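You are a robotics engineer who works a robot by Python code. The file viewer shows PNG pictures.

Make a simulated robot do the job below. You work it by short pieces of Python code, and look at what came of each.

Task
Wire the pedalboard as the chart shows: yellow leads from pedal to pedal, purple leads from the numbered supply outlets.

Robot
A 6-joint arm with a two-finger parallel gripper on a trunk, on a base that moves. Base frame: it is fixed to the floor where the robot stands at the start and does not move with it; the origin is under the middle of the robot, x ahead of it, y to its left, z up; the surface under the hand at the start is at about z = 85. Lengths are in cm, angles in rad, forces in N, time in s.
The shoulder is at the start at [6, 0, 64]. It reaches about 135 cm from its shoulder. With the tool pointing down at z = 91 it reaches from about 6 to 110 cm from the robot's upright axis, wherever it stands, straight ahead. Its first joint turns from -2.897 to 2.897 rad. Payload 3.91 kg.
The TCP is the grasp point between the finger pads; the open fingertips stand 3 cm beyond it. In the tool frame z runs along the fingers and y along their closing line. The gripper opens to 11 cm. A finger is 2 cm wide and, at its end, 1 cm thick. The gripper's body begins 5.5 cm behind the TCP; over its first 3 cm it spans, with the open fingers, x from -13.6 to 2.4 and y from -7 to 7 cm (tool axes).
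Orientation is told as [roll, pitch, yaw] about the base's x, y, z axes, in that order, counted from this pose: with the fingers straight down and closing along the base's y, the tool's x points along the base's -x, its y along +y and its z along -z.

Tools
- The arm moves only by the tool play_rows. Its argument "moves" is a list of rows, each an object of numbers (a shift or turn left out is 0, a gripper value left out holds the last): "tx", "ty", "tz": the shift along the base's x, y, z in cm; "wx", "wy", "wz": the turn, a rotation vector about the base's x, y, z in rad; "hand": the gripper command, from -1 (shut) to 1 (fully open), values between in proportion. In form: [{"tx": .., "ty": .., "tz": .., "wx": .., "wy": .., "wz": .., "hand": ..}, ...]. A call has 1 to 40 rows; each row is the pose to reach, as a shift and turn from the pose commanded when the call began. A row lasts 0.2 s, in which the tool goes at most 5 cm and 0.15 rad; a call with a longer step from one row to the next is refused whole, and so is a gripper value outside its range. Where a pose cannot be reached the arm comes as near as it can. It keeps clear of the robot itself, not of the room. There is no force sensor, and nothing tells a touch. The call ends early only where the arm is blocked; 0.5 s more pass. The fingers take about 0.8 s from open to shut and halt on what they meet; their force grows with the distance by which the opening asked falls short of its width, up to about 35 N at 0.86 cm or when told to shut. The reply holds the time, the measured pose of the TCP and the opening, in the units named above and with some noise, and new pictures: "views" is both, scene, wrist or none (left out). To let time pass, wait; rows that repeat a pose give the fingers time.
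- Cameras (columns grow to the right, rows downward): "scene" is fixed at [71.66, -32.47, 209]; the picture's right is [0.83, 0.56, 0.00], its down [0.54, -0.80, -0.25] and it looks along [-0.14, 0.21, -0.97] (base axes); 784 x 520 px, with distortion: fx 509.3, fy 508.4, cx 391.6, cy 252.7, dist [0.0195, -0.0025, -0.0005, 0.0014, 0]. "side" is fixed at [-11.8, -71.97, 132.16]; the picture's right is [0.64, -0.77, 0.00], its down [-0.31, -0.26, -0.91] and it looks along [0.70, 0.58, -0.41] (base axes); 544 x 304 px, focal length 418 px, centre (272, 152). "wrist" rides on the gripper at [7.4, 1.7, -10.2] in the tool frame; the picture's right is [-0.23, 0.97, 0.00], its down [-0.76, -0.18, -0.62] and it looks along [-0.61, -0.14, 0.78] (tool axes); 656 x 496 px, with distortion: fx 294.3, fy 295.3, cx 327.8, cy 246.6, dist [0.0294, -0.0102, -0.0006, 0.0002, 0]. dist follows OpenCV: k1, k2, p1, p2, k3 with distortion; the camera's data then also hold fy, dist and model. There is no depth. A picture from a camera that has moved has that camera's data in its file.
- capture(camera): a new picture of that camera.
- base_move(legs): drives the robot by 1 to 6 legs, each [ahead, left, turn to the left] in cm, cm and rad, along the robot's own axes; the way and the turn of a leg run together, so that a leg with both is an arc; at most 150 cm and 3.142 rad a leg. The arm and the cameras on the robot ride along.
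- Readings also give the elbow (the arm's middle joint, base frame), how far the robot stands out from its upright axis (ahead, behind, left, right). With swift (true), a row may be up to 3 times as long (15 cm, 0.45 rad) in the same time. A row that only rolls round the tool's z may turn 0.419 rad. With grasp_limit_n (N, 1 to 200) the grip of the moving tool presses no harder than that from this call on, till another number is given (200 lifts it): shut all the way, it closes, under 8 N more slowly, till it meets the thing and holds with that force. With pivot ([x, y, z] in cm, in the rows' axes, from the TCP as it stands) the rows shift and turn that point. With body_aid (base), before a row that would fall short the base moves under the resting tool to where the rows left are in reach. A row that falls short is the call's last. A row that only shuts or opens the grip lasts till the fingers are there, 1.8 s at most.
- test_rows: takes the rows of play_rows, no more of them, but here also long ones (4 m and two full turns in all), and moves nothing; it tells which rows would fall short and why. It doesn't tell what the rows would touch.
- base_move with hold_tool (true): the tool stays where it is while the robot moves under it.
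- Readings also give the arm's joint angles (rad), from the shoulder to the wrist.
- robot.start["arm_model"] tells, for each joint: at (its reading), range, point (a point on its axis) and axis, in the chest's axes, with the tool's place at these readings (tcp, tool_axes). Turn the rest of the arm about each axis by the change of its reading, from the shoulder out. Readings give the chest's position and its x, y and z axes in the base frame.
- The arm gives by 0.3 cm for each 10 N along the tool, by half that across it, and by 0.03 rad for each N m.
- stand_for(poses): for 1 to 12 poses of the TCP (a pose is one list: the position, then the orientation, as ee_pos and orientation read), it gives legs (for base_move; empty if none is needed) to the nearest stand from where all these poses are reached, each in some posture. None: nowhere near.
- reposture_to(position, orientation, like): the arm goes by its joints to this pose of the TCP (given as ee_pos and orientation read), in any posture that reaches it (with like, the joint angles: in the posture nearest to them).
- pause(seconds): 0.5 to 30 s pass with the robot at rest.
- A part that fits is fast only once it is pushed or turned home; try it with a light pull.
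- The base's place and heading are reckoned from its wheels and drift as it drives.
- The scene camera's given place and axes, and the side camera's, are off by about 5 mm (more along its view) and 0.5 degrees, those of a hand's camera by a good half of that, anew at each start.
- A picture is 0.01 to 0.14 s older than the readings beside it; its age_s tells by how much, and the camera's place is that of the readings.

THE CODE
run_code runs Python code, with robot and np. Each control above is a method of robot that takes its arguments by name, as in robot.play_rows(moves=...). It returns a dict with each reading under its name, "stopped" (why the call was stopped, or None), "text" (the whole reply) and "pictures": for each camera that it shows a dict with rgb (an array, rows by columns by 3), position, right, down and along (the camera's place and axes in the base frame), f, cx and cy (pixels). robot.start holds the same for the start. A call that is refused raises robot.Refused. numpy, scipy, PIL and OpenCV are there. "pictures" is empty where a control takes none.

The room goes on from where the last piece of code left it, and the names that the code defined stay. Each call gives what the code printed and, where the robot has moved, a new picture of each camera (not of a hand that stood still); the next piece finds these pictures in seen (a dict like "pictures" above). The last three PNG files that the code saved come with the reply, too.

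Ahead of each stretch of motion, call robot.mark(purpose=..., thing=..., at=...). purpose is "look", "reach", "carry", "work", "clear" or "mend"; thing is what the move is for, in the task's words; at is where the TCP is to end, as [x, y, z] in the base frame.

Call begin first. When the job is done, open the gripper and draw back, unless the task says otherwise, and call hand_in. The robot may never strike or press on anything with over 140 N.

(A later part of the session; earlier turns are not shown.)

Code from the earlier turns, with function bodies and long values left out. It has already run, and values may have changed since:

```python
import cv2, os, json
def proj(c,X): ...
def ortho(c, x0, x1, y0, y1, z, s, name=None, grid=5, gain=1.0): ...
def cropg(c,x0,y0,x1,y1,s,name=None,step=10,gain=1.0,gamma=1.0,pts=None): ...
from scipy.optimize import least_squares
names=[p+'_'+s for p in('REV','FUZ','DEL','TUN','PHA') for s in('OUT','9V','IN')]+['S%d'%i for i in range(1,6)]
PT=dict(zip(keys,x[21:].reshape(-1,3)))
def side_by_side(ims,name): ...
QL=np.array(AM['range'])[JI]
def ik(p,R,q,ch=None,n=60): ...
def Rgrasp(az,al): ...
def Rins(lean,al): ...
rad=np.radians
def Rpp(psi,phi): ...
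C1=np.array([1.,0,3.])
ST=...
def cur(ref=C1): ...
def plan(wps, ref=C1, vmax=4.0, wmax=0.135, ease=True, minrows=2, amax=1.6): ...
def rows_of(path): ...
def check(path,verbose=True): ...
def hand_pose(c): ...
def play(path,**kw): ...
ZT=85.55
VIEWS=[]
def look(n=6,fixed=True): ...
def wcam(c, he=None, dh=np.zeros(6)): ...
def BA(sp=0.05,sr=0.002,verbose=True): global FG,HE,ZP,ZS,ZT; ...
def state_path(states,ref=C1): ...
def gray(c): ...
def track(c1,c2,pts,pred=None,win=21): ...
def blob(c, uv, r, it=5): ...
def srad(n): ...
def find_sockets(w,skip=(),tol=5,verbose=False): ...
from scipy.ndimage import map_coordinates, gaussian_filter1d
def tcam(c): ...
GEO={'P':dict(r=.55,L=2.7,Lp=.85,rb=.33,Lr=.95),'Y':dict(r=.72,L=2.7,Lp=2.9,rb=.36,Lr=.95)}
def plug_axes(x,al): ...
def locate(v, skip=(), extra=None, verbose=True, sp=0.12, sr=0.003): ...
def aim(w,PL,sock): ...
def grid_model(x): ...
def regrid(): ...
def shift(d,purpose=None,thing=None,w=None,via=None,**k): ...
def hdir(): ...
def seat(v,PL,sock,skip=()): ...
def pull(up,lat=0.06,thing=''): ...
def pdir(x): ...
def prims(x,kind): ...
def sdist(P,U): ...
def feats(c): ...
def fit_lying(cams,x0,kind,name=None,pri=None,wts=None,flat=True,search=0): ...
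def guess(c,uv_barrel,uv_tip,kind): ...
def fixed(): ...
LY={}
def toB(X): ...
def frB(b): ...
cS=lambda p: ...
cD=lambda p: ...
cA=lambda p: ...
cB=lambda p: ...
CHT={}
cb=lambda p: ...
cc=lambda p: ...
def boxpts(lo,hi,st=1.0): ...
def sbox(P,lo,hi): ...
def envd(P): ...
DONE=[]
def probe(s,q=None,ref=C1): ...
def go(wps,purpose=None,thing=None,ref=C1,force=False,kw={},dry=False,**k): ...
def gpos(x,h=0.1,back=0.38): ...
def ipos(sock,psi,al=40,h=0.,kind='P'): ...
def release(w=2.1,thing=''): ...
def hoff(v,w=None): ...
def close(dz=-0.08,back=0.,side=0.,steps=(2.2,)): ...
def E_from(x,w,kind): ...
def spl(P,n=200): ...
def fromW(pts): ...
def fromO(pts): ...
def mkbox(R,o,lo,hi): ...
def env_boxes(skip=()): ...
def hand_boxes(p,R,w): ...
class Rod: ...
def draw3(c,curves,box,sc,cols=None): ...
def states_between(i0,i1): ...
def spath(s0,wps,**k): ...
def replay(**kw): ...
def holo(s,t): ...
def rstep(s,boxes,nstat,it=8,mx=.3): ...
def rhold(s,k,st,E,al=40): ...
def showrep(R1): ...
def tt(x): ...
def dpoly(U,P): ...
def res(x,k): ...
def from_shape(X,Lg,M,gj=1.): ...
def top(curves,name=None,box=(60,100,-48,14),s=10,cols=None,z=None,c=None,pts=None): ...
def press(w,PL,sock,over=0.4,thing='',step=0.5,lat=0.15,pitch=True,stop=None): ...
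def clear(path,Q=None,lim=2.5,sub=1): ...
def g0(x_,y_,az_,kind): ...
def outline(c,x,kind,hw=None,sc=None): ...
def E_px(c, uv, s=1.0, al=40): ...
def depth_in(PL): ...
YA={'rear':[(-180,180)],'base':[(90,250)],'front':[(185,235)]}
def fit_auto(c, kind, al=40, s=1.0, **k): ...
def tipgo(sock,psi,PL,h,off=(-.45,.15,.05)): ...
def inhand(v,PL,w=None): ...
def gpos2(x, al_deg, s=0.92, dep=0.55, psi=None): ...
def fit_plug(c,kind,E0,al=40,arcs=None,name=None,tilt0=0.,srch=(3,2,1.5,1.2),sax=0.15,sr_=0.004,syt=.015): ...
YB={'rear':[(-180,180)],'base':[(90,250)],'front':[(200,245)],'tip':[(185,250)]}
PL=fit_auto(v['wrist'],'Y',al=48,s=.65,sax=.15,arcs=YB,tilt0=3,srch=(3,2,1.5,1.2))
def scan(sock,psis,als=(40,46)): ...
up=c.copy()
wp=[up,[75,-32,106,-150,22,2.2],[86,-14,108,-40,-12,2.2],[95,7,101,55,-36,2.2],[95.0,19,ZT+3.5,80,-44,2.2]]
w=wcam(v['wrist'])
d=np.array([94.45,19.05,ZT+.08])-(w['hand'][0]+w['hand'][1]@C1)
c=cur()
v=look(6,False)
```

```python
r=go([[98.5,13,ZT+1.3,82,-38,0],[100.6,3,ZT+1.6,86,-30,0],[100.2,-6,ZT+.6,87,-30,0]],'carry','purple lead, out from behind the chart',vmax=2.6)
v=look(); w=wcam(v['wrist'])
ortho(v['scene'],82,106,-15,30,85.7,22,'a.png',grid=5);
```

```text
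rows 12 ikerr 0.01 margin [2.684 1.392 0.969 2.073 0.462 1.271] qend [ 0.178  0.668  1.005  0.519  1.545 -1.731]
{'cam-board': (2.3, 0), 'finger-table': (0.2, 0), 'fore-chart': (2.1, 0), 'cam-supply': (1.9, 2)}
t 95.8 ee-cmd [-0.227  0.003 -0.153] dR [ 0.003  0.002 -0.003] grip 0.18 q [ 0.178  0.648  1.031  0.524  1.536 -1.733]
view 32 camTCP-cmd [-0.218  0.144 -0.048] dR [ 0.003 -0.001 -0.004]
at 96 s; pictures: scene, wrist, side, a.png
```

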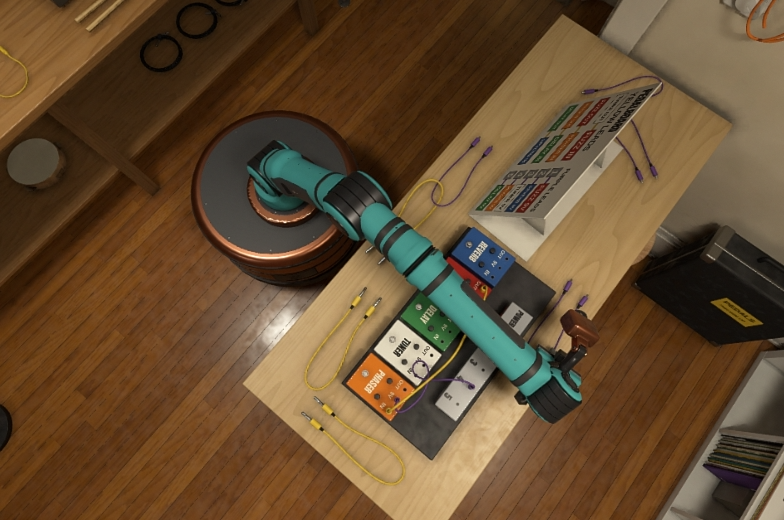

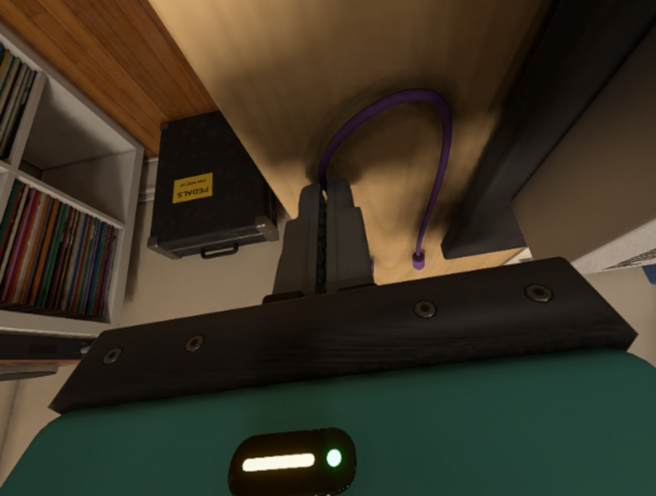

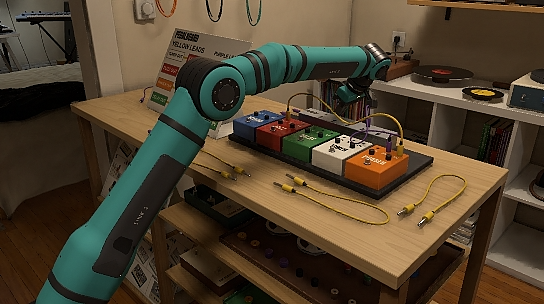

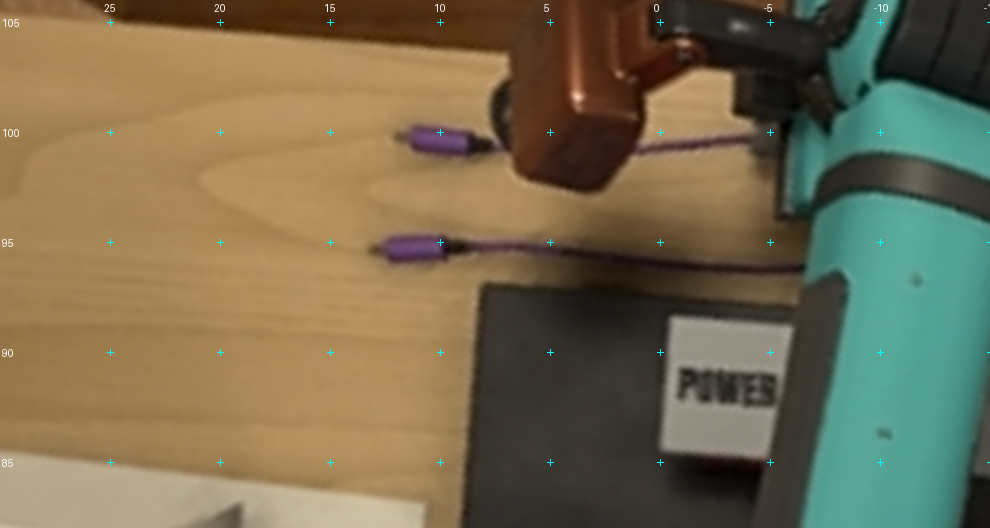

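```python
xa=fit_lying([v['scene']],g0(94.8,11.2,92,'P'),'P'); xa[4]=0; xa[2]=ZT+.56
LY['P3b']=fit_lying([v['scene']],g0(99.6,10,87,'P'),'P')
def open_to(wd,thing=''):
    c=cur(); c[5]=wd; robot.mark(purpose='clear',thing=thing,at=[float(t) for t in ST['p']]); return play(state_path([c]))
open_to(1.6,'purple lead, cable')
gp=gpos2(xa,47,.88,.5)
r=go([[99.8,-4.5,ZT+3.2,88,-31,2.4],[*(gp+[.5,-.1,3.6]),94,-43,2.8]],'reach','purple lead, first plug',vmax=3.5)
v=look(); w=wcam(v['wrist']); print('corner',w['hand'][0]+w['hand'][1]@C1)
x2=fit_lying([w],xa,'P','a.png')
```

```text
plug [94.675 10.936 85.814 92.274  2.47 ]
plug [99.541  9.75  85.815 84.05  -2.593]
t 96.4 ee-cmd [-0.117  0.133 -0.043] dR [-0.001 -0.001 -0.003] grip 1.59 q [ 0.176  0.646  1.033  0.518  1.531 -1.733]
rows 7 ikerr 0.00 margin [2.688 1.395 0.954 2.118 0.426 1.226] qend [ 0.054  0.568  1.172  0.744  1.531 -1.776]
{'finger-table': (1.8, 0), 'finger-board': (2.3, 4)}
t 98.4 ee-cmd [-0.105  0.415 -0.081] dR [0.    0.005 0.001] grip 2.81 q [ 0.051  0.552  1.189  0.744  1.529 -1.775]
view 33 camTCP-cmd [-0.158  0.273  0.122] dR [ 0.001  0.002 -0.001]
corner [95.032 10.641 89.038]
plug [95.094 11.269 85.712 92.284 -1.937]
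at 98 s; pictures: scene, wrist, side, a.png
```

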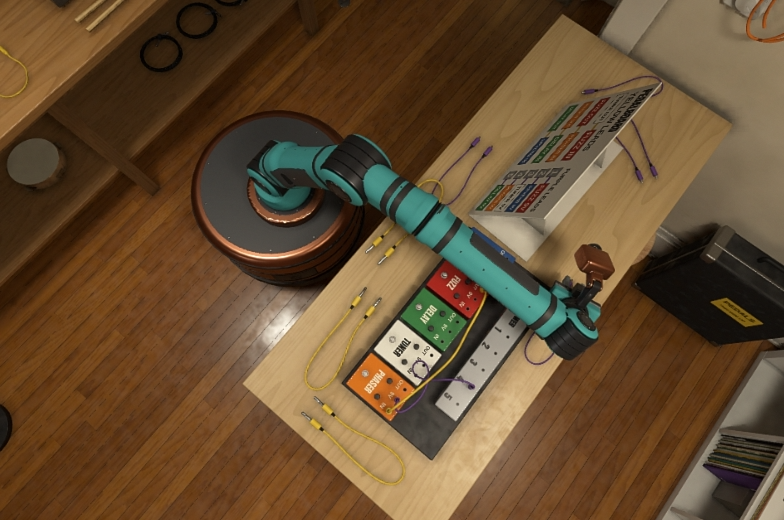

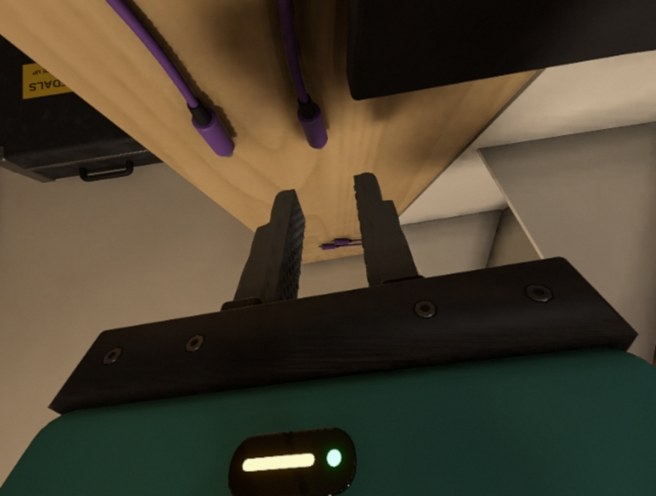

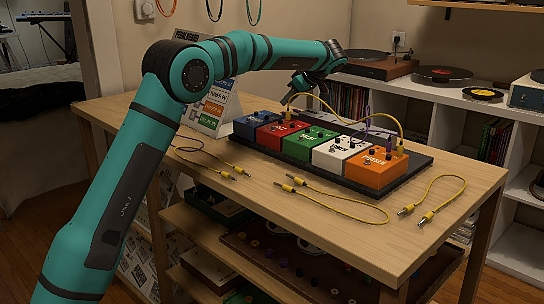

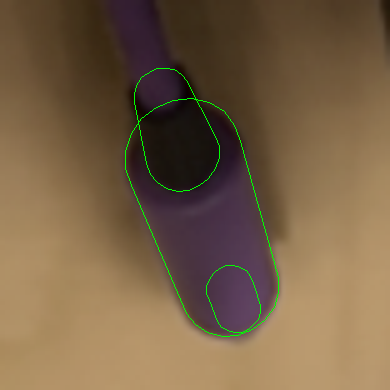

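```python
def rim_search(c,kind,ur=(312,333),vr=(175,197)):
    img=(c['rgb'].astype(float)/255)**0.7*255; th=rad(np.arange(0,360,8.)); g=GEO[kind]
    n=np.c_[np.cos(th),np.sin(th)]; sm=cv2.GaussianBlur(img,(0,0),.6); r1=g['r']*294/12.95; r2=g['rb']*294/12.95
    Cc=np.stack(np.meshgrid(np.arange(*ur,.5),np.arange(*vr,.5)),-1).reshape(-1,2)
    def ed(ce,r,sel=slice(None)):
        A=[np.stack([map_coordinates(sm[...,j],[(ce[:,None]+n[sel]*(r+d))[...,1],(ce[:,None]+n[sel]*(r+d))[...,0]],order=1) for j in range(3)],-1) for d in(-1,1)]
        return A
    A=ed(Cc,r1); s1=np.minimum(np.linalg.norm(A[1]-A[0],axis=2),25).mean(1)
    A=ed(Cc-.3,r2); s2=np.clip((A[1]-A[0]).sum(2)/1.5,-5,25).mean(1)
    return Cc[(s1+1.3*s2).argmax()]
def arcs_for(kind,al):
    if kind=='Y': return YB if al>=45 else YA
    return {'rear':[(-180,180)],'base':[(80,250)],'front':[(160,220) if al<45 else (170,235)]}
def fit_auto(c,kind,al=40,s=1.0,uv=None,**k):
    uv=rim_search(c,kind,(317,327)) if uv is None else uv
    k.setdefault('srch',(2.5,1.5,1.2)); k.setdefault('sax',.2); k.setdefault('arcs',arcs_for(kind,al))
    PL=fit_plug(c,kind,E_px(c,uv,s,al),al=al,**k); print('start',uv,'corner ahead of rear face %.2f, axis above corner %.2f'%depth_in(PL)); return PL
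def descend(x,w,kind,s,dep,thing):
    al=90+ST['phi']+x[4]; a=pdir(x); dn=np.cross(a,np.cross(a,[0,0,1.])); dn/=np.linalg.norm(dn)
    tg=x[:3]+a*(s-1.35)+dn*dep; tg[2]=max(tg[2],min(x[2]-GEO[kind]['r'],ZT)+.06)
    d=tg-(w['hand'][0]+w['hand'][1]@C1); print('d',d,'al %.1f'%al); shift(d,'reach',thing,vmax=2.)
    v=look(8,False); uv=rim_search(v['wrist'],kind); E=E_px(v['wrist'],uv,s,al)
    h=depth_in({'E':E,'al':al})[1]; print('rear px',uv,'side %.2f height %.2f'%(E[1],h))
    im=cropg(v['wrist'],280,155,375,240,5,gamma=.55,step=10,pts=[uv]); return v,E,h,im
v,E,h,im=descend(x2,w,'P',.88,.47,'purple lead, first plug'); im.save('a.png')
```

```text
d [ 0.081  0.143 -3.78 ] al 45.1
rows 4 ikerr 0.00 margin [2.808 1.481 1.146 2.115 0.485 1.184] qend [ 0.052  0.578  1.225  0.747  1.483 -1.818]
{'cam-supply': (2.5, 1), 'finger-table': (-0.1, 3), 'finger-board': (0.6, 3)}
t 99.6 ee-cmd [-0.166  0.232 -0.061] dR [0.    0.007 0.003] grip 2.81 q [ 0.051  0.562  1.243  0.747  1.482 -1.819]
view 34 camTCP-cmd [-0.141  0.292  0.074] dR [ 0.002  0.005 -0.002]
Traceback (most recent call last):
  File "code69", line 26, in <module>
    v,E,h,im=descend(x2,w,'P',.88,.47,'purple lead, first plug'); im.save('a.png')
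             ~~~~~~~^^^^^^^^^^^^^^^^^^^^^^^^^^^^^^^^^^^^^^^^^^^^
  File "code69", line 24, in descend
    h=depth_in({'E':E,'al':al})[1]; print('rear px',uv,'side %.2f height %.2f'%(E[1],h))
      ~~~~~~~~^^^^^^^^^^^^^^^^^
  File "code50", line 7, in depth_in
    a,e1,e2=plug_axes(np.zeros(5),PL['al']); s=(C1-PL['E'])@a; return s,(C1-PL['E']-PL['a']*s)@e1
                                                                                    ~~^^^^^
KeyError: 'a'
at 100 s; pictures: scene, wrist, side
```

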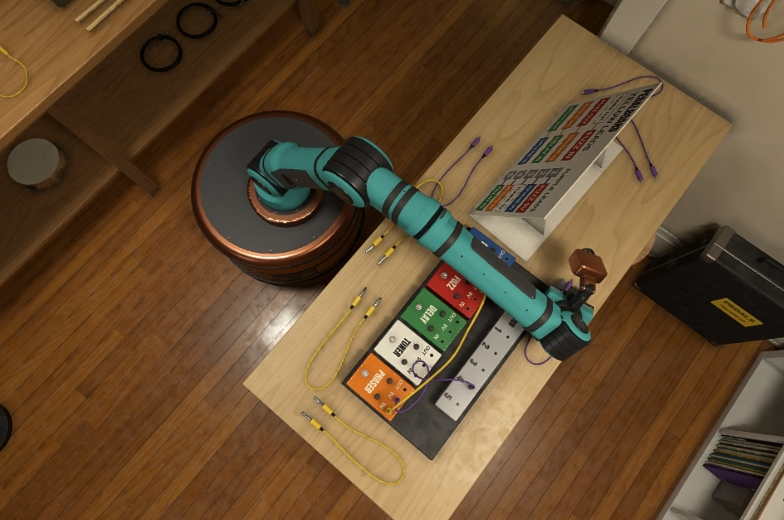

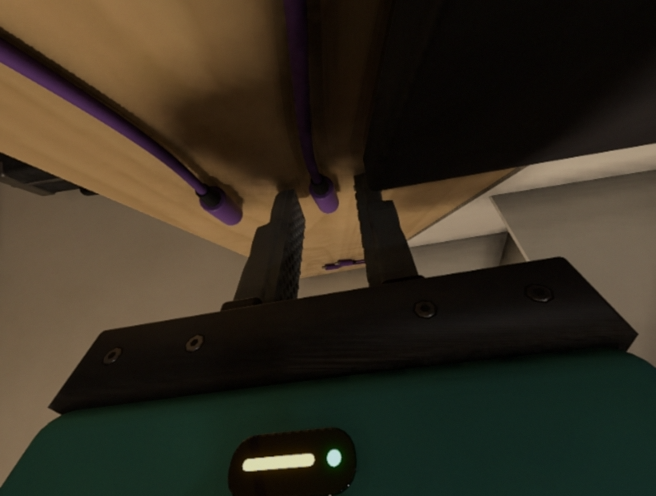

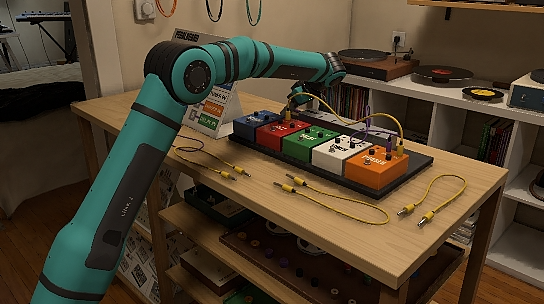

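```python
def depth_in(PL): 
    a,e1,e2=plug_axes(np.zeros(5),PL['al']); s=(C1-PL['E'])@a; return s,(C1-PL['E']-PL.get('a',a)*s)@e1
v=VIEWS[-1]; uv=rim_search(v['wrist'],'P'); E=E_px(v['wrist'],uv,.88,46); h=depth_in({'E':E,'al':46})[1]; print(uv,E,h)
im=cropg(v['wrist'],280,155,375,240,5,gamma=.55,step=10,pts=[uv])
if .3<h<.65:
    r=close(float(np.clip(h-.47,-.12,0)),0,0)
    v=look(10,False); PL=fit_auto(v['wrist'],'P',al=47,s=.88); side_by_side([im,PL['im']],'a.png')
else: im.save('a.png')
```

```text
[325.5 184.5] [1.295 0.203 2.038] 0.48691676727874905
t 100.5 ee-cmd [-0.146  0.252 -0.021] dR [0.005 0.    0.001] grip 1.03 q [ 0.051  0.562  1.244  0.752  1.478 -1.824]
view 35 camTCP-cmd [-0.132  0.254  0.159] dR [ 0.007 -0.002 -0.001]
E [1.297 0.028 2.037] axial 0.01 tilt -1.3 ytilt -0.3 tip [-1.206  0.012  4.483] {'front': (22, 0.08), 'rear': (40, 0.14), 'base': (29, 0.1)}
start [323. 187.] corner ahead of rear face 0.87, axis above corner 0.48
at 101 s; pictures: scene, wrist, side, a.png
```

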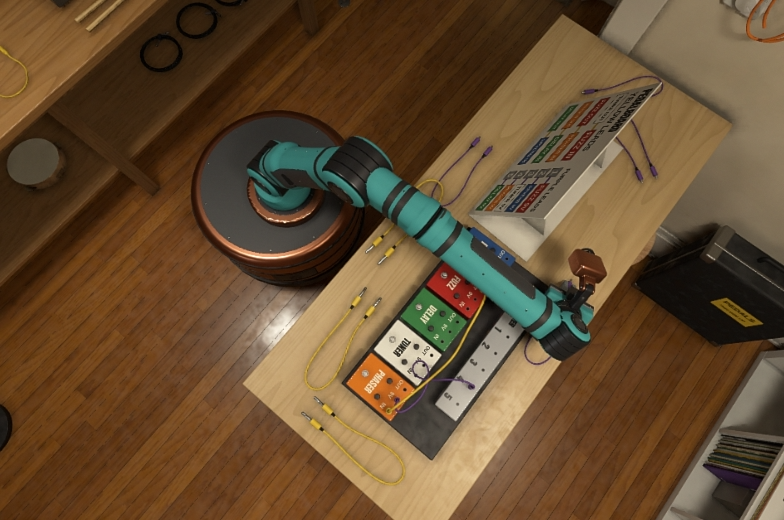

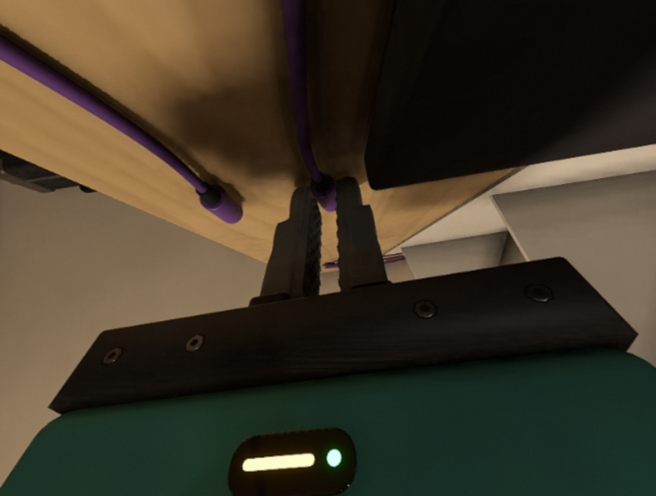

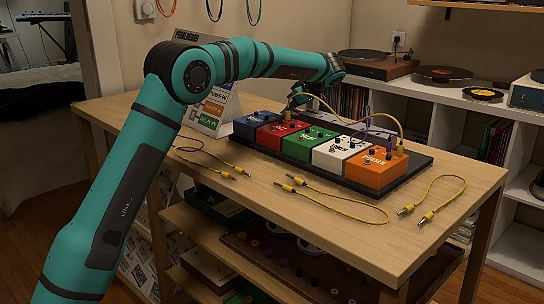

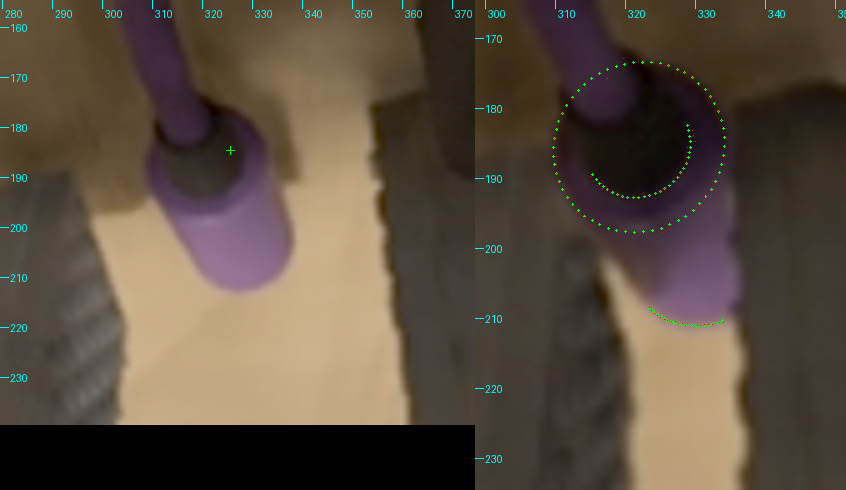

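```python
t=tipgo('REV_9V',177,PL,1.3,(-.37,.05,.1)); print(t)
wp=[[94.8,8.5,93.5,98,-37,0],[92,-1.5,103,136,-3,0],[86,-.5,103,168,27,0],[t[0]+1.6,t[1]-1.2,t[2]+3,176,43,0],t]
go(wp,dry=True,vmax=3.5,wmax=.13);
ortho(VIEWS[21]['w'],60,90,5,20,ZT+.3,30,'a.png',grid=2,gain=1.2);
for i in(19,21):
    w_=VIEWS[i]['w']; print(proj(w_,[CHT['br'],CHT['br']+(CHT['tr']-CHT['br'])*.4]))
```

```text
[ 78.976   3.579  95.453 177.     45.653   0.   ]
rows 21 ikerr 0.00 margin [2.781 1.426 0.646 2.128 0.119 0.082] qend [-0.081 -0.04   1.92  -0.208  0.478 -2.863]
{'finger-table': (1.3, 0), 'finger-board': (1.5, 0), 'copper-chart': (1.1, 11), 'body-chart': (0.9, 20), 'copper-pedals': (2.5, 20), 'finger-pedals': (2.4, 20), 'finger-knobs': (2.5, 20)}
[[188.058 370.068]
 [ 85.385 348.291]]
[[154.818 397.317]
 [ -5.068 377.65 ]]
at 101 s; pictures: a.png
```

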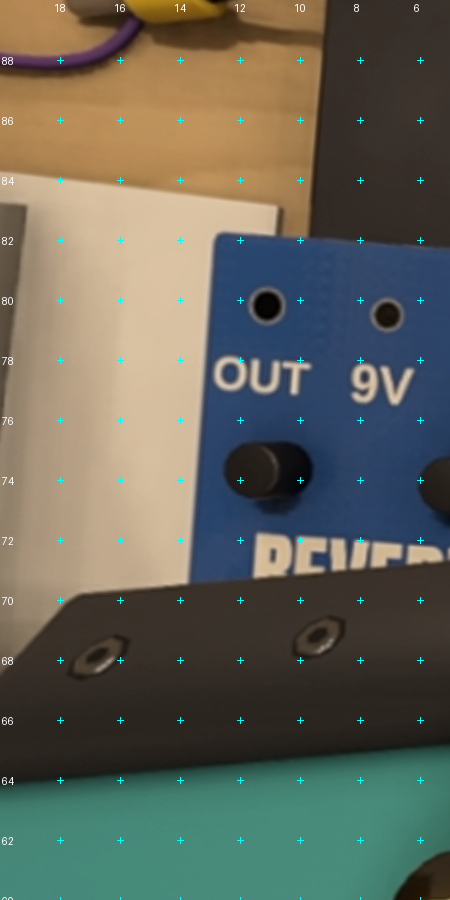

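```python
wp=[[94.8,8,93.5,98,-37,0],[92.5,-3.5,103.5,136,-3,0],[86,-1.2,103.3,169,27,0],[t[0]+1.6,t[1]-1.2,t[2]+3,176,43,0],t]
r=go(wp,'carry','purple lead to REVERB 9V',vmax=3.5,wmax=.13)
def hover(sock,PL,skip=(),**k):
    v=look(10); s0=depth_in(PL)[0]; uv=proj(tcam(v['wrist']),PL['E'])
    P2=fit_auto(v['wrist'],PL['kind'],al=PL['al'],s=s0,uv=uv,tilt0=PL['tilt'],**{'sax':.1,**k}); w,f=locate(v,skip=DONE+[sock]+list(skip),sp=.15); tip,a=aim(w,P2,sock)
    side_by_side([cropg(v['wrist'],220,100,440,290,3,gamma=.7,step=20,pts=proj(w,[PT[n] for n in names])),P2['im'],outline(v['side'],inhand(v,P2,w),PL['kind'])],'a.png')
    return v,w,P2
v,w,PL=hover('REV_9V',PL)
```

```text
rows 21 ikerr 0.00 margin [2.781 1.426 0.646 2.128 0.098 0.068] qend [-0.081 -0.04   1.92  -0.208  0.478 -2.863]
{'finger-table': (1.3, 0), 'finger-board': (1.5, 0), 'body-chart': (0.9, 20), 'copper-pedals': (2.5, 20), 'finger-pedals': (2.4, 20), 'finger-knobs': (2.5, 20)}
t 105.3 ee-cmd [-0.195  0.202 -0.095] dR [0.003 0.003 0.001] grip 1.03 q [-0.086 -0.051  1.929 -0.213  0.482 -2.854]
view 36 camTCP-cmd [-0.286  0.225  0.056] dR [0.005 0.002 0.   ]
E [1.315 0.006 2.191] axial 0.09 tilt 2.0 ytilt -0.4 tip [-1.325 -0.018  4.489] {'front': (22, 0.09), 'rear': (48, 0.3), 'base': (29, 0.07)}
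start [321.74  185.285] corner ahead of rear face 0.78, axis above corner 0.40
no sockets
tip-socket [-0.002  0.229  1.161] axis [-0.059  0.014 -0.998] hand-cmd at tip [-0.295  0.245  0.05 ]
at 105 s; pictures: scene, wrist, side, a.png
```

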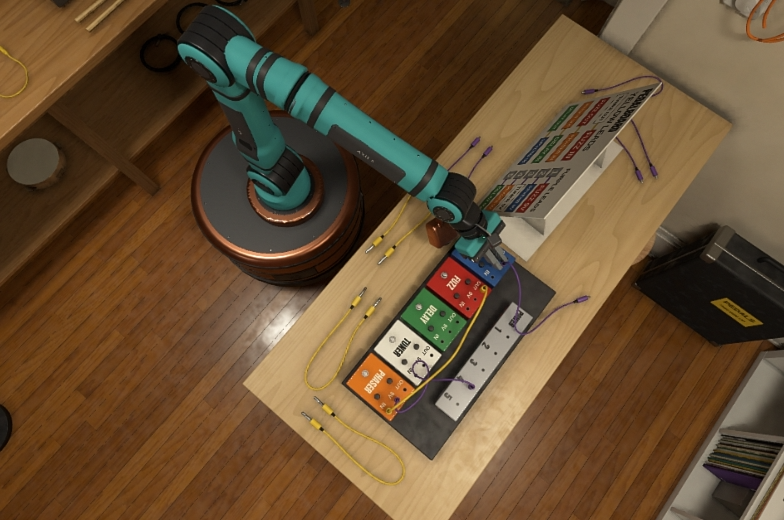

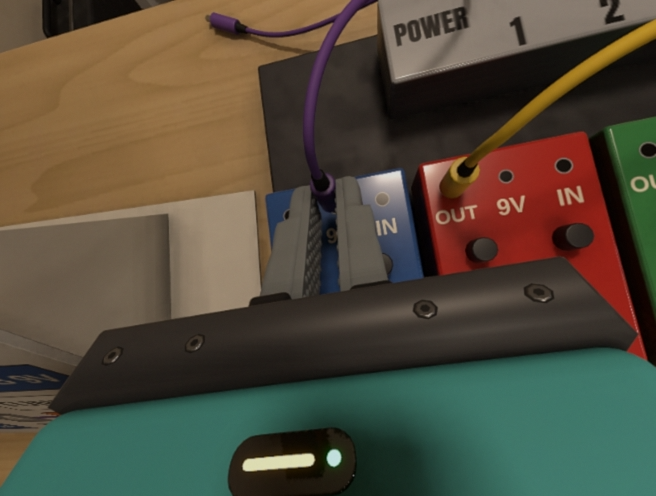

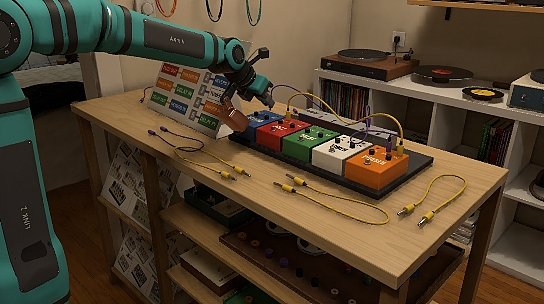

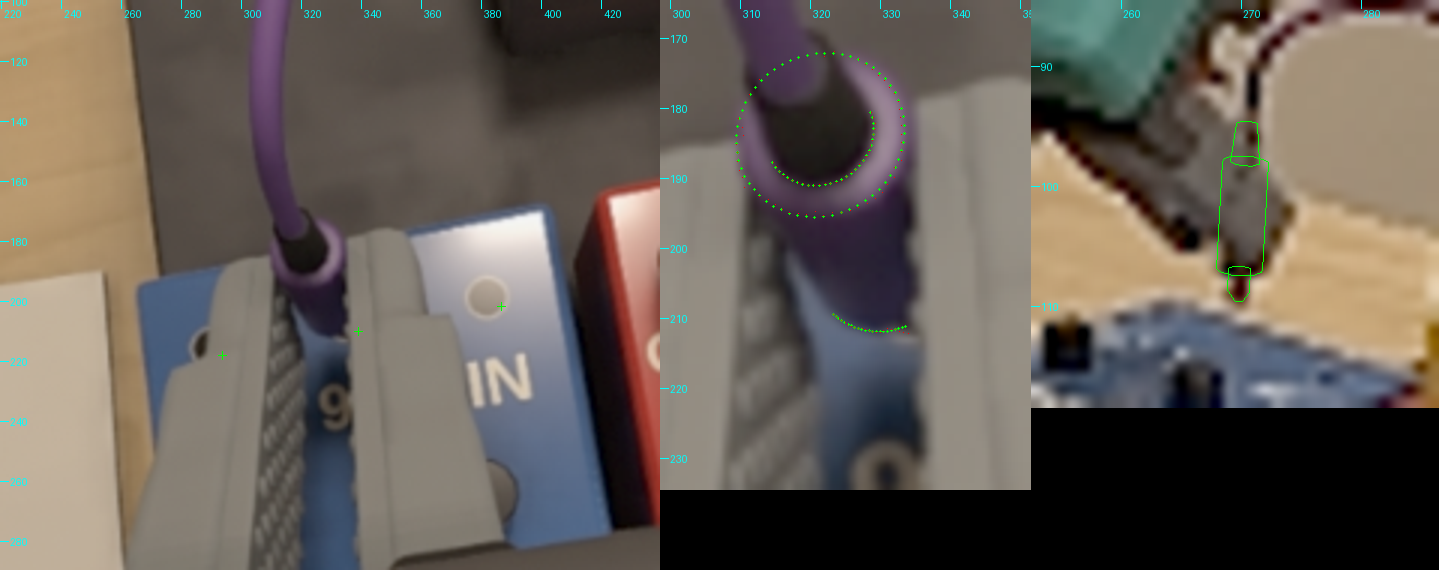

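```python
TH2=np.linspace(0,2*np.pi,36,endpoint=False)
def sock_edges(w,n,sm,search=8):
    r=srad(n)+.015; ring=lambda r: proj(w,PT[n]+r*np.c_[np.cos(TH2),np.sin(TH2),0*TH2])
    c0=proj(w,PT[n]); U=ring(r)-c0; rp=np.linalg.norm(U,axis=1); nn=U/rp[:,None]
    if not(rp.max()+2<c0[0]<654-rp.max() and rp.max()+2<c0[1]<330): return None
    samp=lambda Q: np.stack([map_coordinates(sm[...,j],[Q[...,1],Q[...,0]],order=1,mode='nearest') for j in range(3)],-1)
    g=np.arange(-search,search+.1,.5); S=np.stack(np.meshgrid(g,g),-1).reshape(-1,2)+c0
    df=(samp(S[:,None]+U+nn*.9)-samp(S[:,None]+U-nn*1.2)).sum(2)/3
    sc=np.clip(df,-10,30).mean(1); ce=S[sc.argmax()]
    if sc.max()<9: return None
    dr=0.
    for it in range(2):
        ts=np.arange(-2.5,2.51,.1); Q=(ce+U+nn*dr)[:,None]+ts[None,:,None]*nn[:,None]; gr=gaussian_filter1d(samp(Q).sum(2)/3,4,axis=1,order=1)*10; gr[:,np.abs(ts)>1.5]=0
        j=gr.argmax(1); ok=(gr.max(1)>4)&(np.abs(ts[j])<1.45); rr=((ce+U+nn*dr-c0)*nn).sum(1)+ts[j]-rp
        if ok.sum()<20: return None
        A=np.c_[nn,np.ones(36)]; s=least_squares(lambda x:(A@x-rr)[ok],np.r_[ce-c0,dr],loss='cauchy',f_scale=.15); ce=c0+s.x[:2]; dr=s.x[2]
    inl=(np.abs(s.fun)<.35).sum()
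    return (ce,inl,dr) if inl>=22 and abs(dr)<.2*rp.mean() else None
def find_sockets(w,skip=(),tol=9,verbose=False):
    sm=cv2.GaussianBlur((w['rgb'].astype(np.float32)/255)**.7*255,(0,0),.5); out={}
    for n in names:
        if n in skip or (PT[n]-w['position'])@w['along']<3: continue
        b=sock_edges(w,n,sm,tol)
        if b: out[n]=b[0]
        if verbose and b: print(n,b[0]-proj(w,PT[n]),b[1:])
    return out
for i,s in((5,'PHA_9V'),(19,'FUZ_OUT'),(11,'S4')):
    old=VIEWS[i].get('w'); w_,f=locate(VIEWS[i],skip=[s],sp=.15); print(w_['hand'][0]-old['hand'][0] if isinstance(old,dict) else '')
w,f=locate(v,skip=DONE+['REV_9V'],sp=.15); tip,a=aim(w,PL,'REV_9V')
```

```text
dh [-0.131  0.036  0.045 -0.    -0.001 -0.001] {'DEL_OUT': [-0.0, -0.0], 'DEL_9V': [0.0, -0.0], 'TUN_OUT': [0.0, -0.0], 'TUN_9V': [-0.0, -0.0], 'TUN_IN': [0.0, -0.0], 'PHA_OUT': [-0.1, 0.0], 'PHA_IN': [0.1, 0.0], 'S3': [0.0, 0.0], 'S4': [-0.0, 0.0], 'S5': [-0.1, 0.0]}
[-0.001 -0.001  0.005]
dh [-0.28  -0.157 -0.007  0.001  0.002 -0.002] {'REV_OUT': [-0.0, -0.0], 'REV_IN': [0.1, -0.0], 'FUZ_9V': [-0.1, 0.0], 'FUZ_IN': [0.1, 0.0], 'DEL_OUT': [-0.0, -0.0], 'DEL_9V': [-0.0, 0.0], 'DEL_IN': [0.1, 0.0], 'S1': [-0.0, -0.1], 'S2': [0.0, 0.0], 'S3': [-0.1, 0.0]}
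[-0.005 -0.009  0.001]
dh [-0.286 -0.011  0.069 -0.001  0.002 -0.002] {'TUN_OUT': [-0.1, 0.1], 'S2': [0.1, 0.0], 'S3': [0.1, -0.0], 'S5': [-0.1, -0.1]}
[-0.007 -0.003 -0.016]
dh [-0.236 -0.232 -0.    -0.     0.    -0.002] {'REV_IN': [0.0, -0.0], 'FUZ_9V': [0.0, 0.0], 'FUZ_IN': [0.0, 0.0]}
tip-socket [-0.24  -0.009  1.16 ] axis [-0.06   0.014 -0.998] hand-cmd at tip [-0.533  0.007  0.049]
at 105 s; pictures: none, as the robot has not moved
```

```python
r=press(w,PL,'REV_9V',thing='purple lead to REVERB 9V',stop=.4)
v,w,PL=hover('REV_9V',PL)
def finish(w,PL,sock,thing,skip=(),over=.4):
    p,R=w['hand']; neutral=(p+R@PL['tip']-(ST['p']+ST['R']@PL['tip']))[2]
    press(w,PL,sock,thing=thing,step=.6 if PL['kind']=='Y' else .45,over=over)
    v=look(8); d=seat(v,PL,sock,DONE+list(skip)); p,R=v['w']['hand']; F=PL['E']+PL['a']*2.7
    give=(p+R@F-(ST['p']+ST['R']@F))[2]-neutral; print('give %.2f'%give)
    P2=fit_auto(v['wrist'],PL['kind'],al=PL['al'],s=depth_in(PL)[0],uv=proj(tcam(v['wrist']),PL['E']),tilt0=PL['tilt'],sax=.2)
    side_by_side([cropg(v['wrist'],220,100,440,290,3,gamma=.7,step=20),P2['im']],'b.png')
    if d[2]<.22 and np.hypot(*d[:2])<.15 and give>.2:
        pull(give+.15,lat=.07,thing=thing+', light pull'); v=look(8,False); d2=seat(v,PL,sock,DONE+list(skip))
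        p,R=v['w']['hand']; print('pull %.2f, rise %.2f'%(neutral-(p+R@F-(ST['p']+ST['R']@F))[2],d2[2]-d[2]))
    return v
p,R=w['hand']; e=p+R@PL['tip']-PT['REV_9V']
if np.hypot(*e[:2])<.15: v=finish(w,PL,'REV_9V','purple lead into REVERB 9V')
```

```text
dphi 3.5 {'body-chart': (0.9, 0), 'copper-pedals': (1.3, 0)}
t 105.9 ee-cmd [-0.273  0.29  -0.07 ] dR [ 0.     0.002 -0.001] grip 1.03 q [-0.087 -0.058  1.967 -0.279  0.394 -2.789]
view 37 camTCP-cmd [-0.29   0.214  0.128] dR [0.002 0.005 0.002]
E [1.28  0.001 2.252] axial 0.07 tilt 3.0 ytilt 0.6 tip [-1.401  0.038  4.501] {'front': (19, 0.11), 'rear': (49, 0.31), 'base': (29, 0.1)}
start [321.218 183.474] corner ahead of rear face 0.71, axis above corner 0.39
dh [-0.26  -0.21  -0.005  0.     0.    -0.002] {'FUZ_9V': [0.0, -0.0], 'FUZ_IN': [-0.0, 0.1]}
tip-socket [-0.081 -0.048  0.396] axis [-0.021 -0.008 -1.   ] hand-cmd at tip [-0.57   0.012  0.11 ]
dphi 1.2 {'body-chart': (0.8, 1), 'copper-pedals': (0.9, 1), 'finger-pedals': (-0.0, 1), 'finger-knobs': (0.7, 1)}
t 107.4 ee-cmd [-0.332  0.111  0.328] dR [-0.002 -0.008  0.002] grip 1.03 q [-0.091 -0.054  1.998 -0.354  0.335 -2.716]
view 38 camTCP-cmd [-0.452  0.277  0.492] dR [-0.004 -0.006  0.   ]
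n 3 front face - socket [ 0.041 -0.007  0.002] axis [ 0.011 -0.013 -1.   ] hand-cmd [-0.585 -0.     0.513]
give 0.40
E [ 1.32  -0.     2.211] axial -0.06 tilt 4.4 ytilt -0.2 tip [-1.415 -0.012  4.394] {'front': (22, 0.1), 'rear': (41, 0.23), 'base': (29, 0.09)}
start [321.334 183.575] corner ahead of rear face 0.77, axis above corner 0.42
t 108.0 ee-cmd [-0.222  0.117 -0.205] dR [-0.004  0.002 -0.001] grip 1.03 q [-0.093 -0.054  1.993 -0.346  0.351 -2.724]
view 39 camTCP-cmd [-0.326  0.155 -0.22 ] dR [-0.005  0.006 -0.003]
n 3 front face - socket [ 0.046 -0.006 -0.019] axis [-0.002 -0.014 -1.   ] hand-cmd [-0.51  -0.003 -0.062]
pull 0.17, rise -0.02
at 108 s; pictures: scene, wrist, side, a.png, b.png
```

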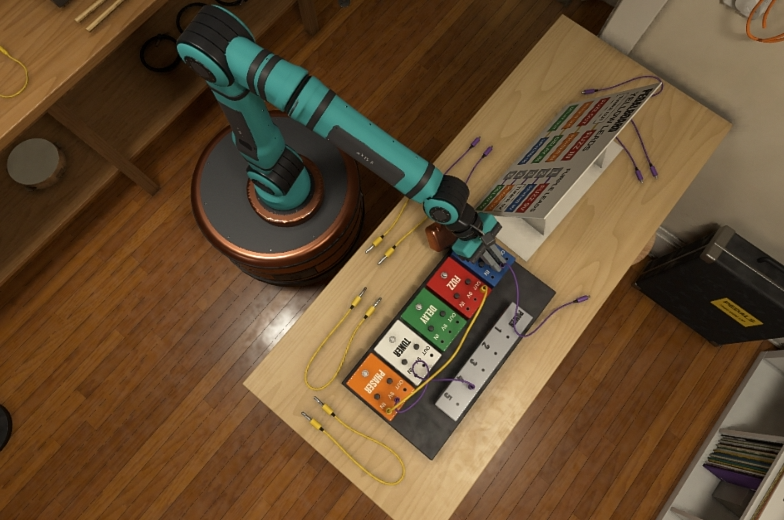

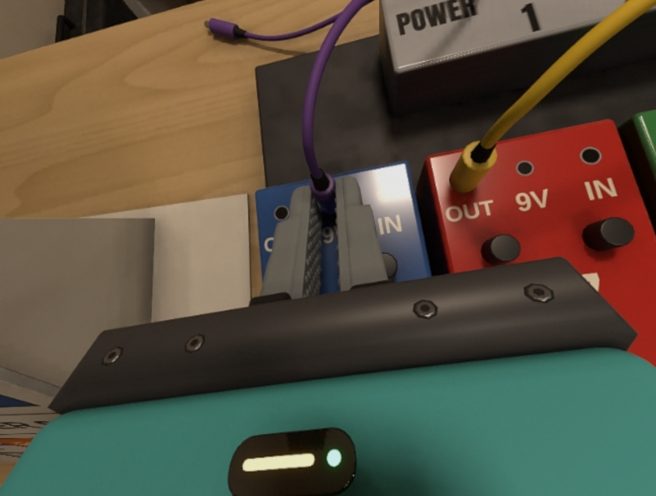

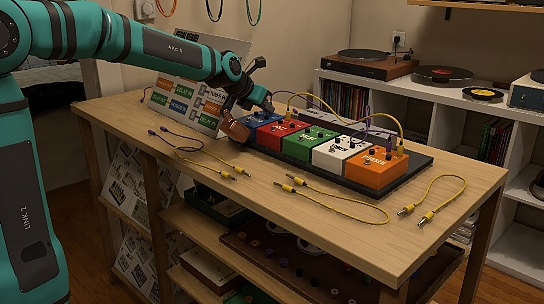

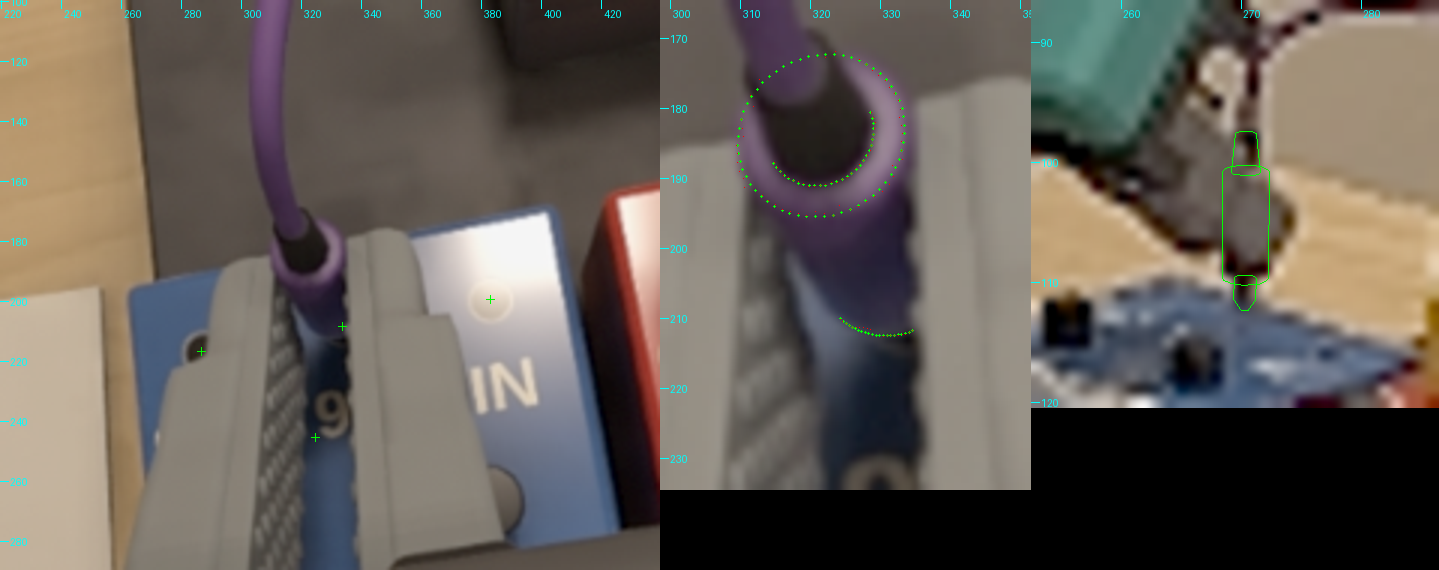

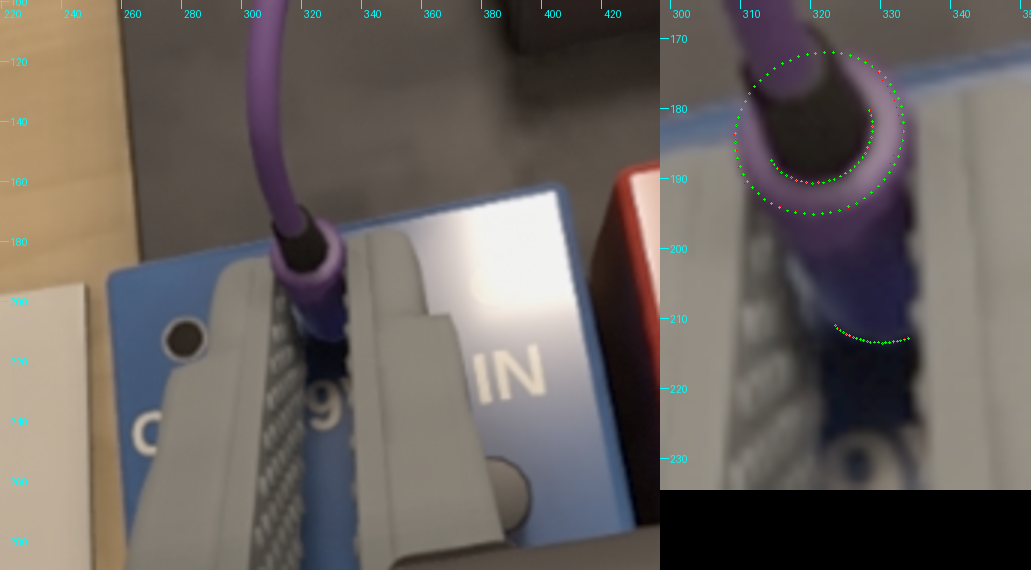

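```python
DONE.append('REV_9V')
v=fixed(); w=VIEWS[-1]['w']
xb=fit_lying([w,v['scene']],guess(v['scene'],(582,299),(589,297.5),'P'),'P','a.png',flat=False)
side_by_side([cropg(v['scene'],470,250,610,370,6,gamma=.7),cropg(v['side'],255,80,345,140,10,gamma=.6)],'b.png')
```

```text
plug [99.185 10.278 85.695 51.565 -2.254]
at 108 s; pictures: a.png, b.png
```

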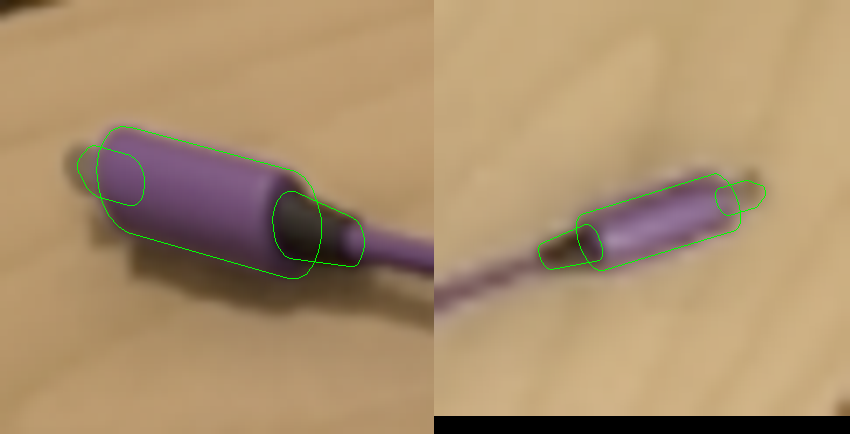

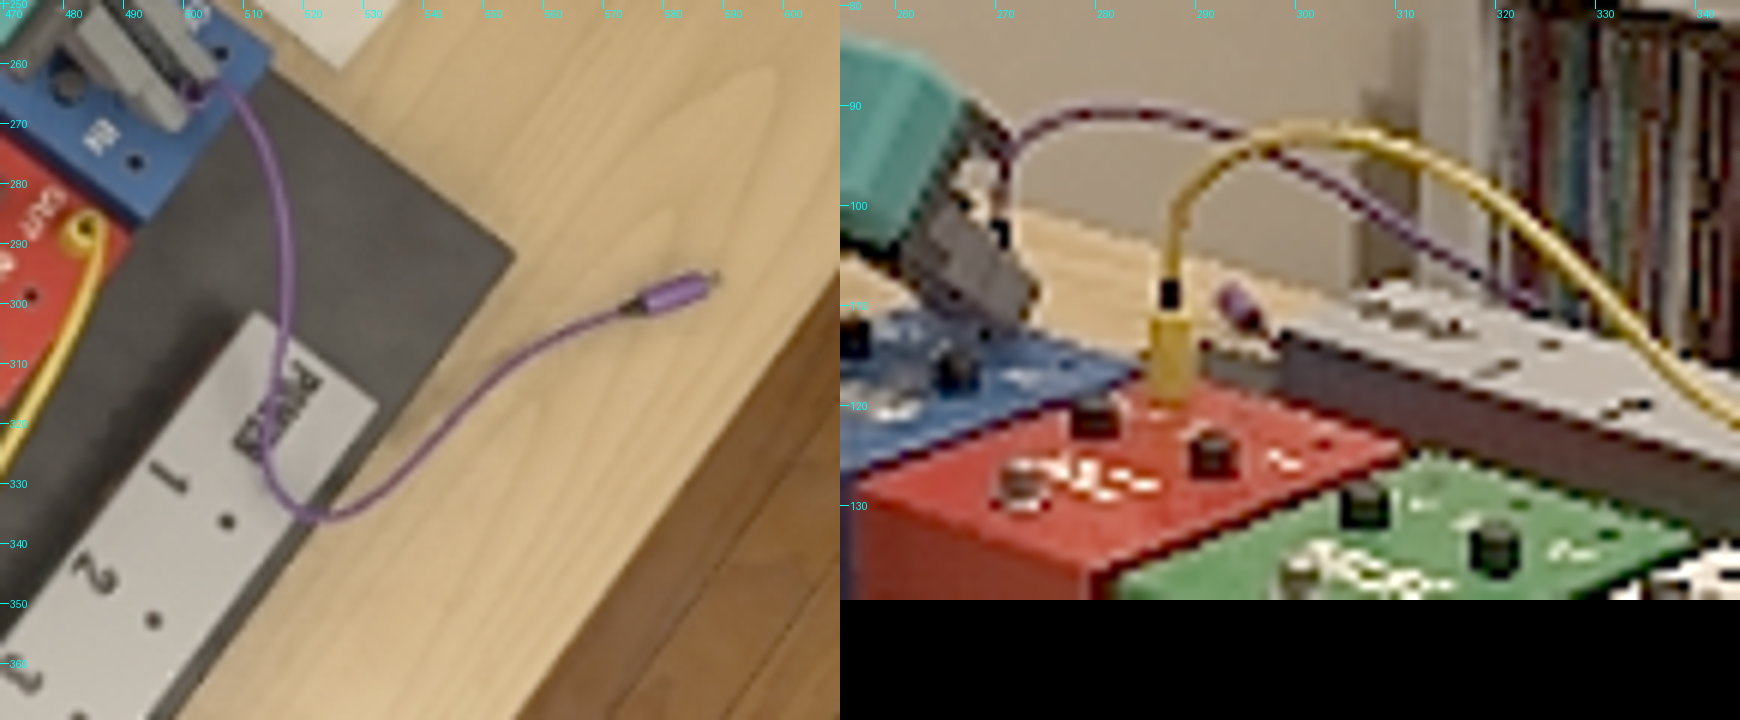

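```python
release(2.0,thing='purple lead in REVERB 9V')
c=cur(); up=c.copy(); up[:3]+=hdir()*1.5+[0,0,5.0]; up[4]-=4
xb[4]=0; xb[2]=ZT+.56
gp=gpos2(xb,46,1.1,.5)
wp=[up,[83,-1.5,104.5,170,28,2.6],[92.5,-3.5,104.5,134,-3,3.2],[98.5,6,95,90,-37,3.2],[*(gp+[.25,-.2,3.8]),82,-44,3.2]]
r=go(wp,'reach','purple lead, second plug',vmax=3.6,wmax=.135)
v=look(); w=wcam(v['wrist']); print('corner',w['hand'][0]+w['hand'][1]@C1)
x2=fit_lying([w],xb,'P','a.png')
```

```text
t 109.1 ee-cmd [-0.312  0.327 -0.135] dR [ 0.001 -0.001  0.001] grip 2.03 q [-0.093 -0.054  1.993 -0.342  0.346 -2.723]
rows 22 ikerr 0.01 margin [2.775 1.383 0.591 2.083 0.056 0.056] qend [ 0.061  0.586  1.144  0.779  1.402 -1.626]
{'body-chart': (1.2, 0), 'copper-pedals': (1.8, 0), 'finger-pedals': (1.7, 0), 'finger-knobs': (1.5, 0), 'finger-plugs': (0.4, 0)}
t 114.0 ee-cmd [-0.129  0.269  0.002] dR [ 0.004 -0.001 -0.   ] grip 3.15 q [ 0.059  0.567  1.168  0.784  1.395 -1.632]
view 40 camTCP-cmd [-0.242  0.19   0.083] dR [ 0.002 -0.002 -0.002]
corner [99.046 10.078 89.201]
plug [99.414 10.463 85.687 55.029 -2.11 ]
at 114 s; pictures: scene, wrist, side, a.png
```

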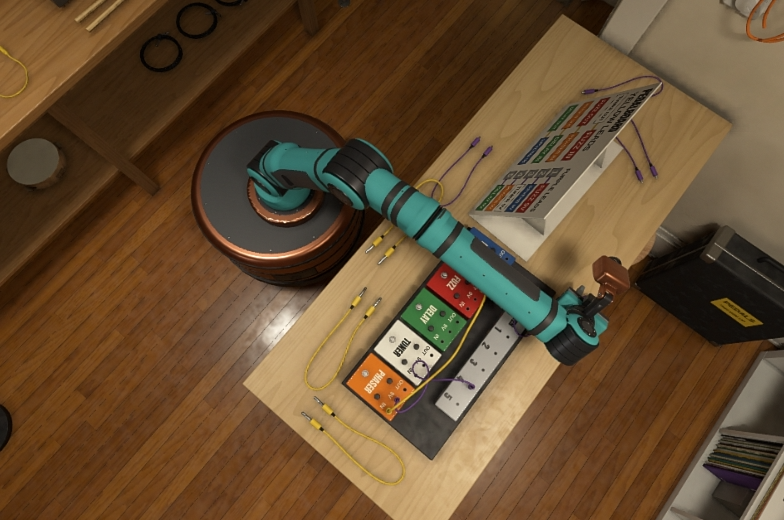

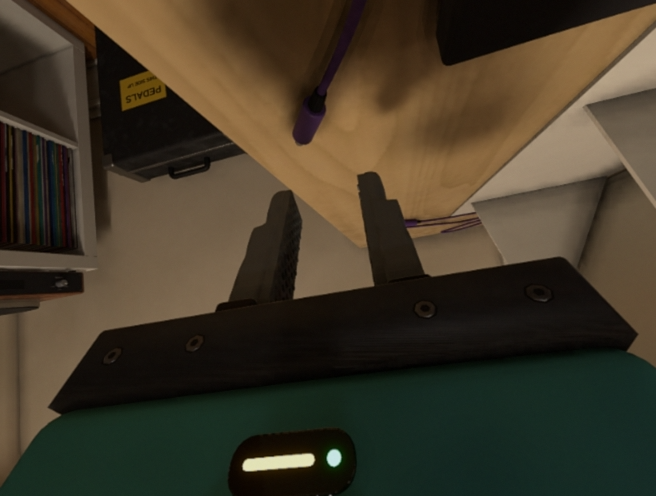

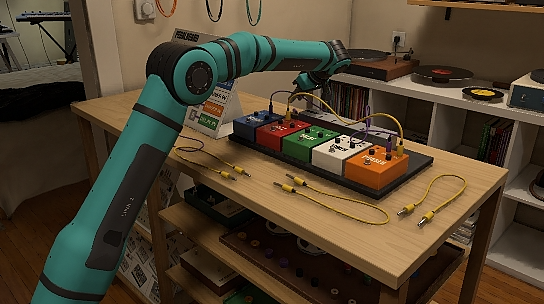

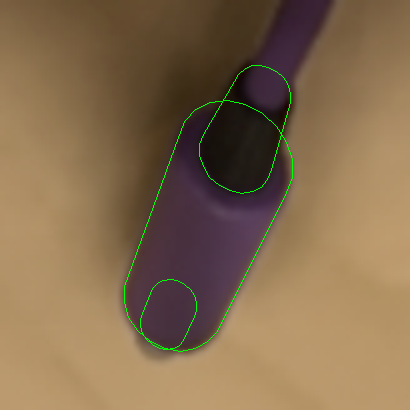

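```python
x2[4]=0
def descend(x,w,kind,s,dep,thing):
    a=pdir(x); dn=np.cross(a,np.cross(a,[0,0,1.])); dn/=np.linalg.norm(dn)
    tg=x[:3]+a*(s-1.35)+dn*dep; tg[2]=max(tg[2],min(x[2]-GEO[kind]['r'],ZT)+.06)
    d=tg-(w['hand'][0]+w['hand'][1]@C1); print('d',d); shift(d,'reach',thing,vmax=2.)
    v=look(8,False); w2=wcam(v['wrist']); p,R=w2['hand']
    xe=x.copy(); xe[:3]+=p+R@C1-tg   # where the plug would be seen if the corner stood exactly at its aim
    return v,outline(w2,xe,kind,hw=38,sc=6)
v,im=descend(x2,w,'P',1.1,.46,'purple lead, second plug'); im.save('a.png')
```

```text
d [ 0.225  0.179 -3.974]
rows 4 ikerr 0.00 margin [2.802 1.461 1.118 2.074 0.613 1.332] qend [ 0.059  0.599  1.195  0.788  1.355 -1.67 ]
{'finger-table': (-0.1, 3)}
t 115.3 ee-cmd [-0.275  0.22  -0.084] dR [ 0.004 -0.001 -0.001] grip 3.15 q [ 0.058  0.579  1.22   0.794  1.346 -1.679]
view 41 camTCP-cmd [-0.153  0.096 -0.034] dR [ 0.004 -0.002 -0.001]
at 115 s; pictures: scene, wrist, side, a.png
```

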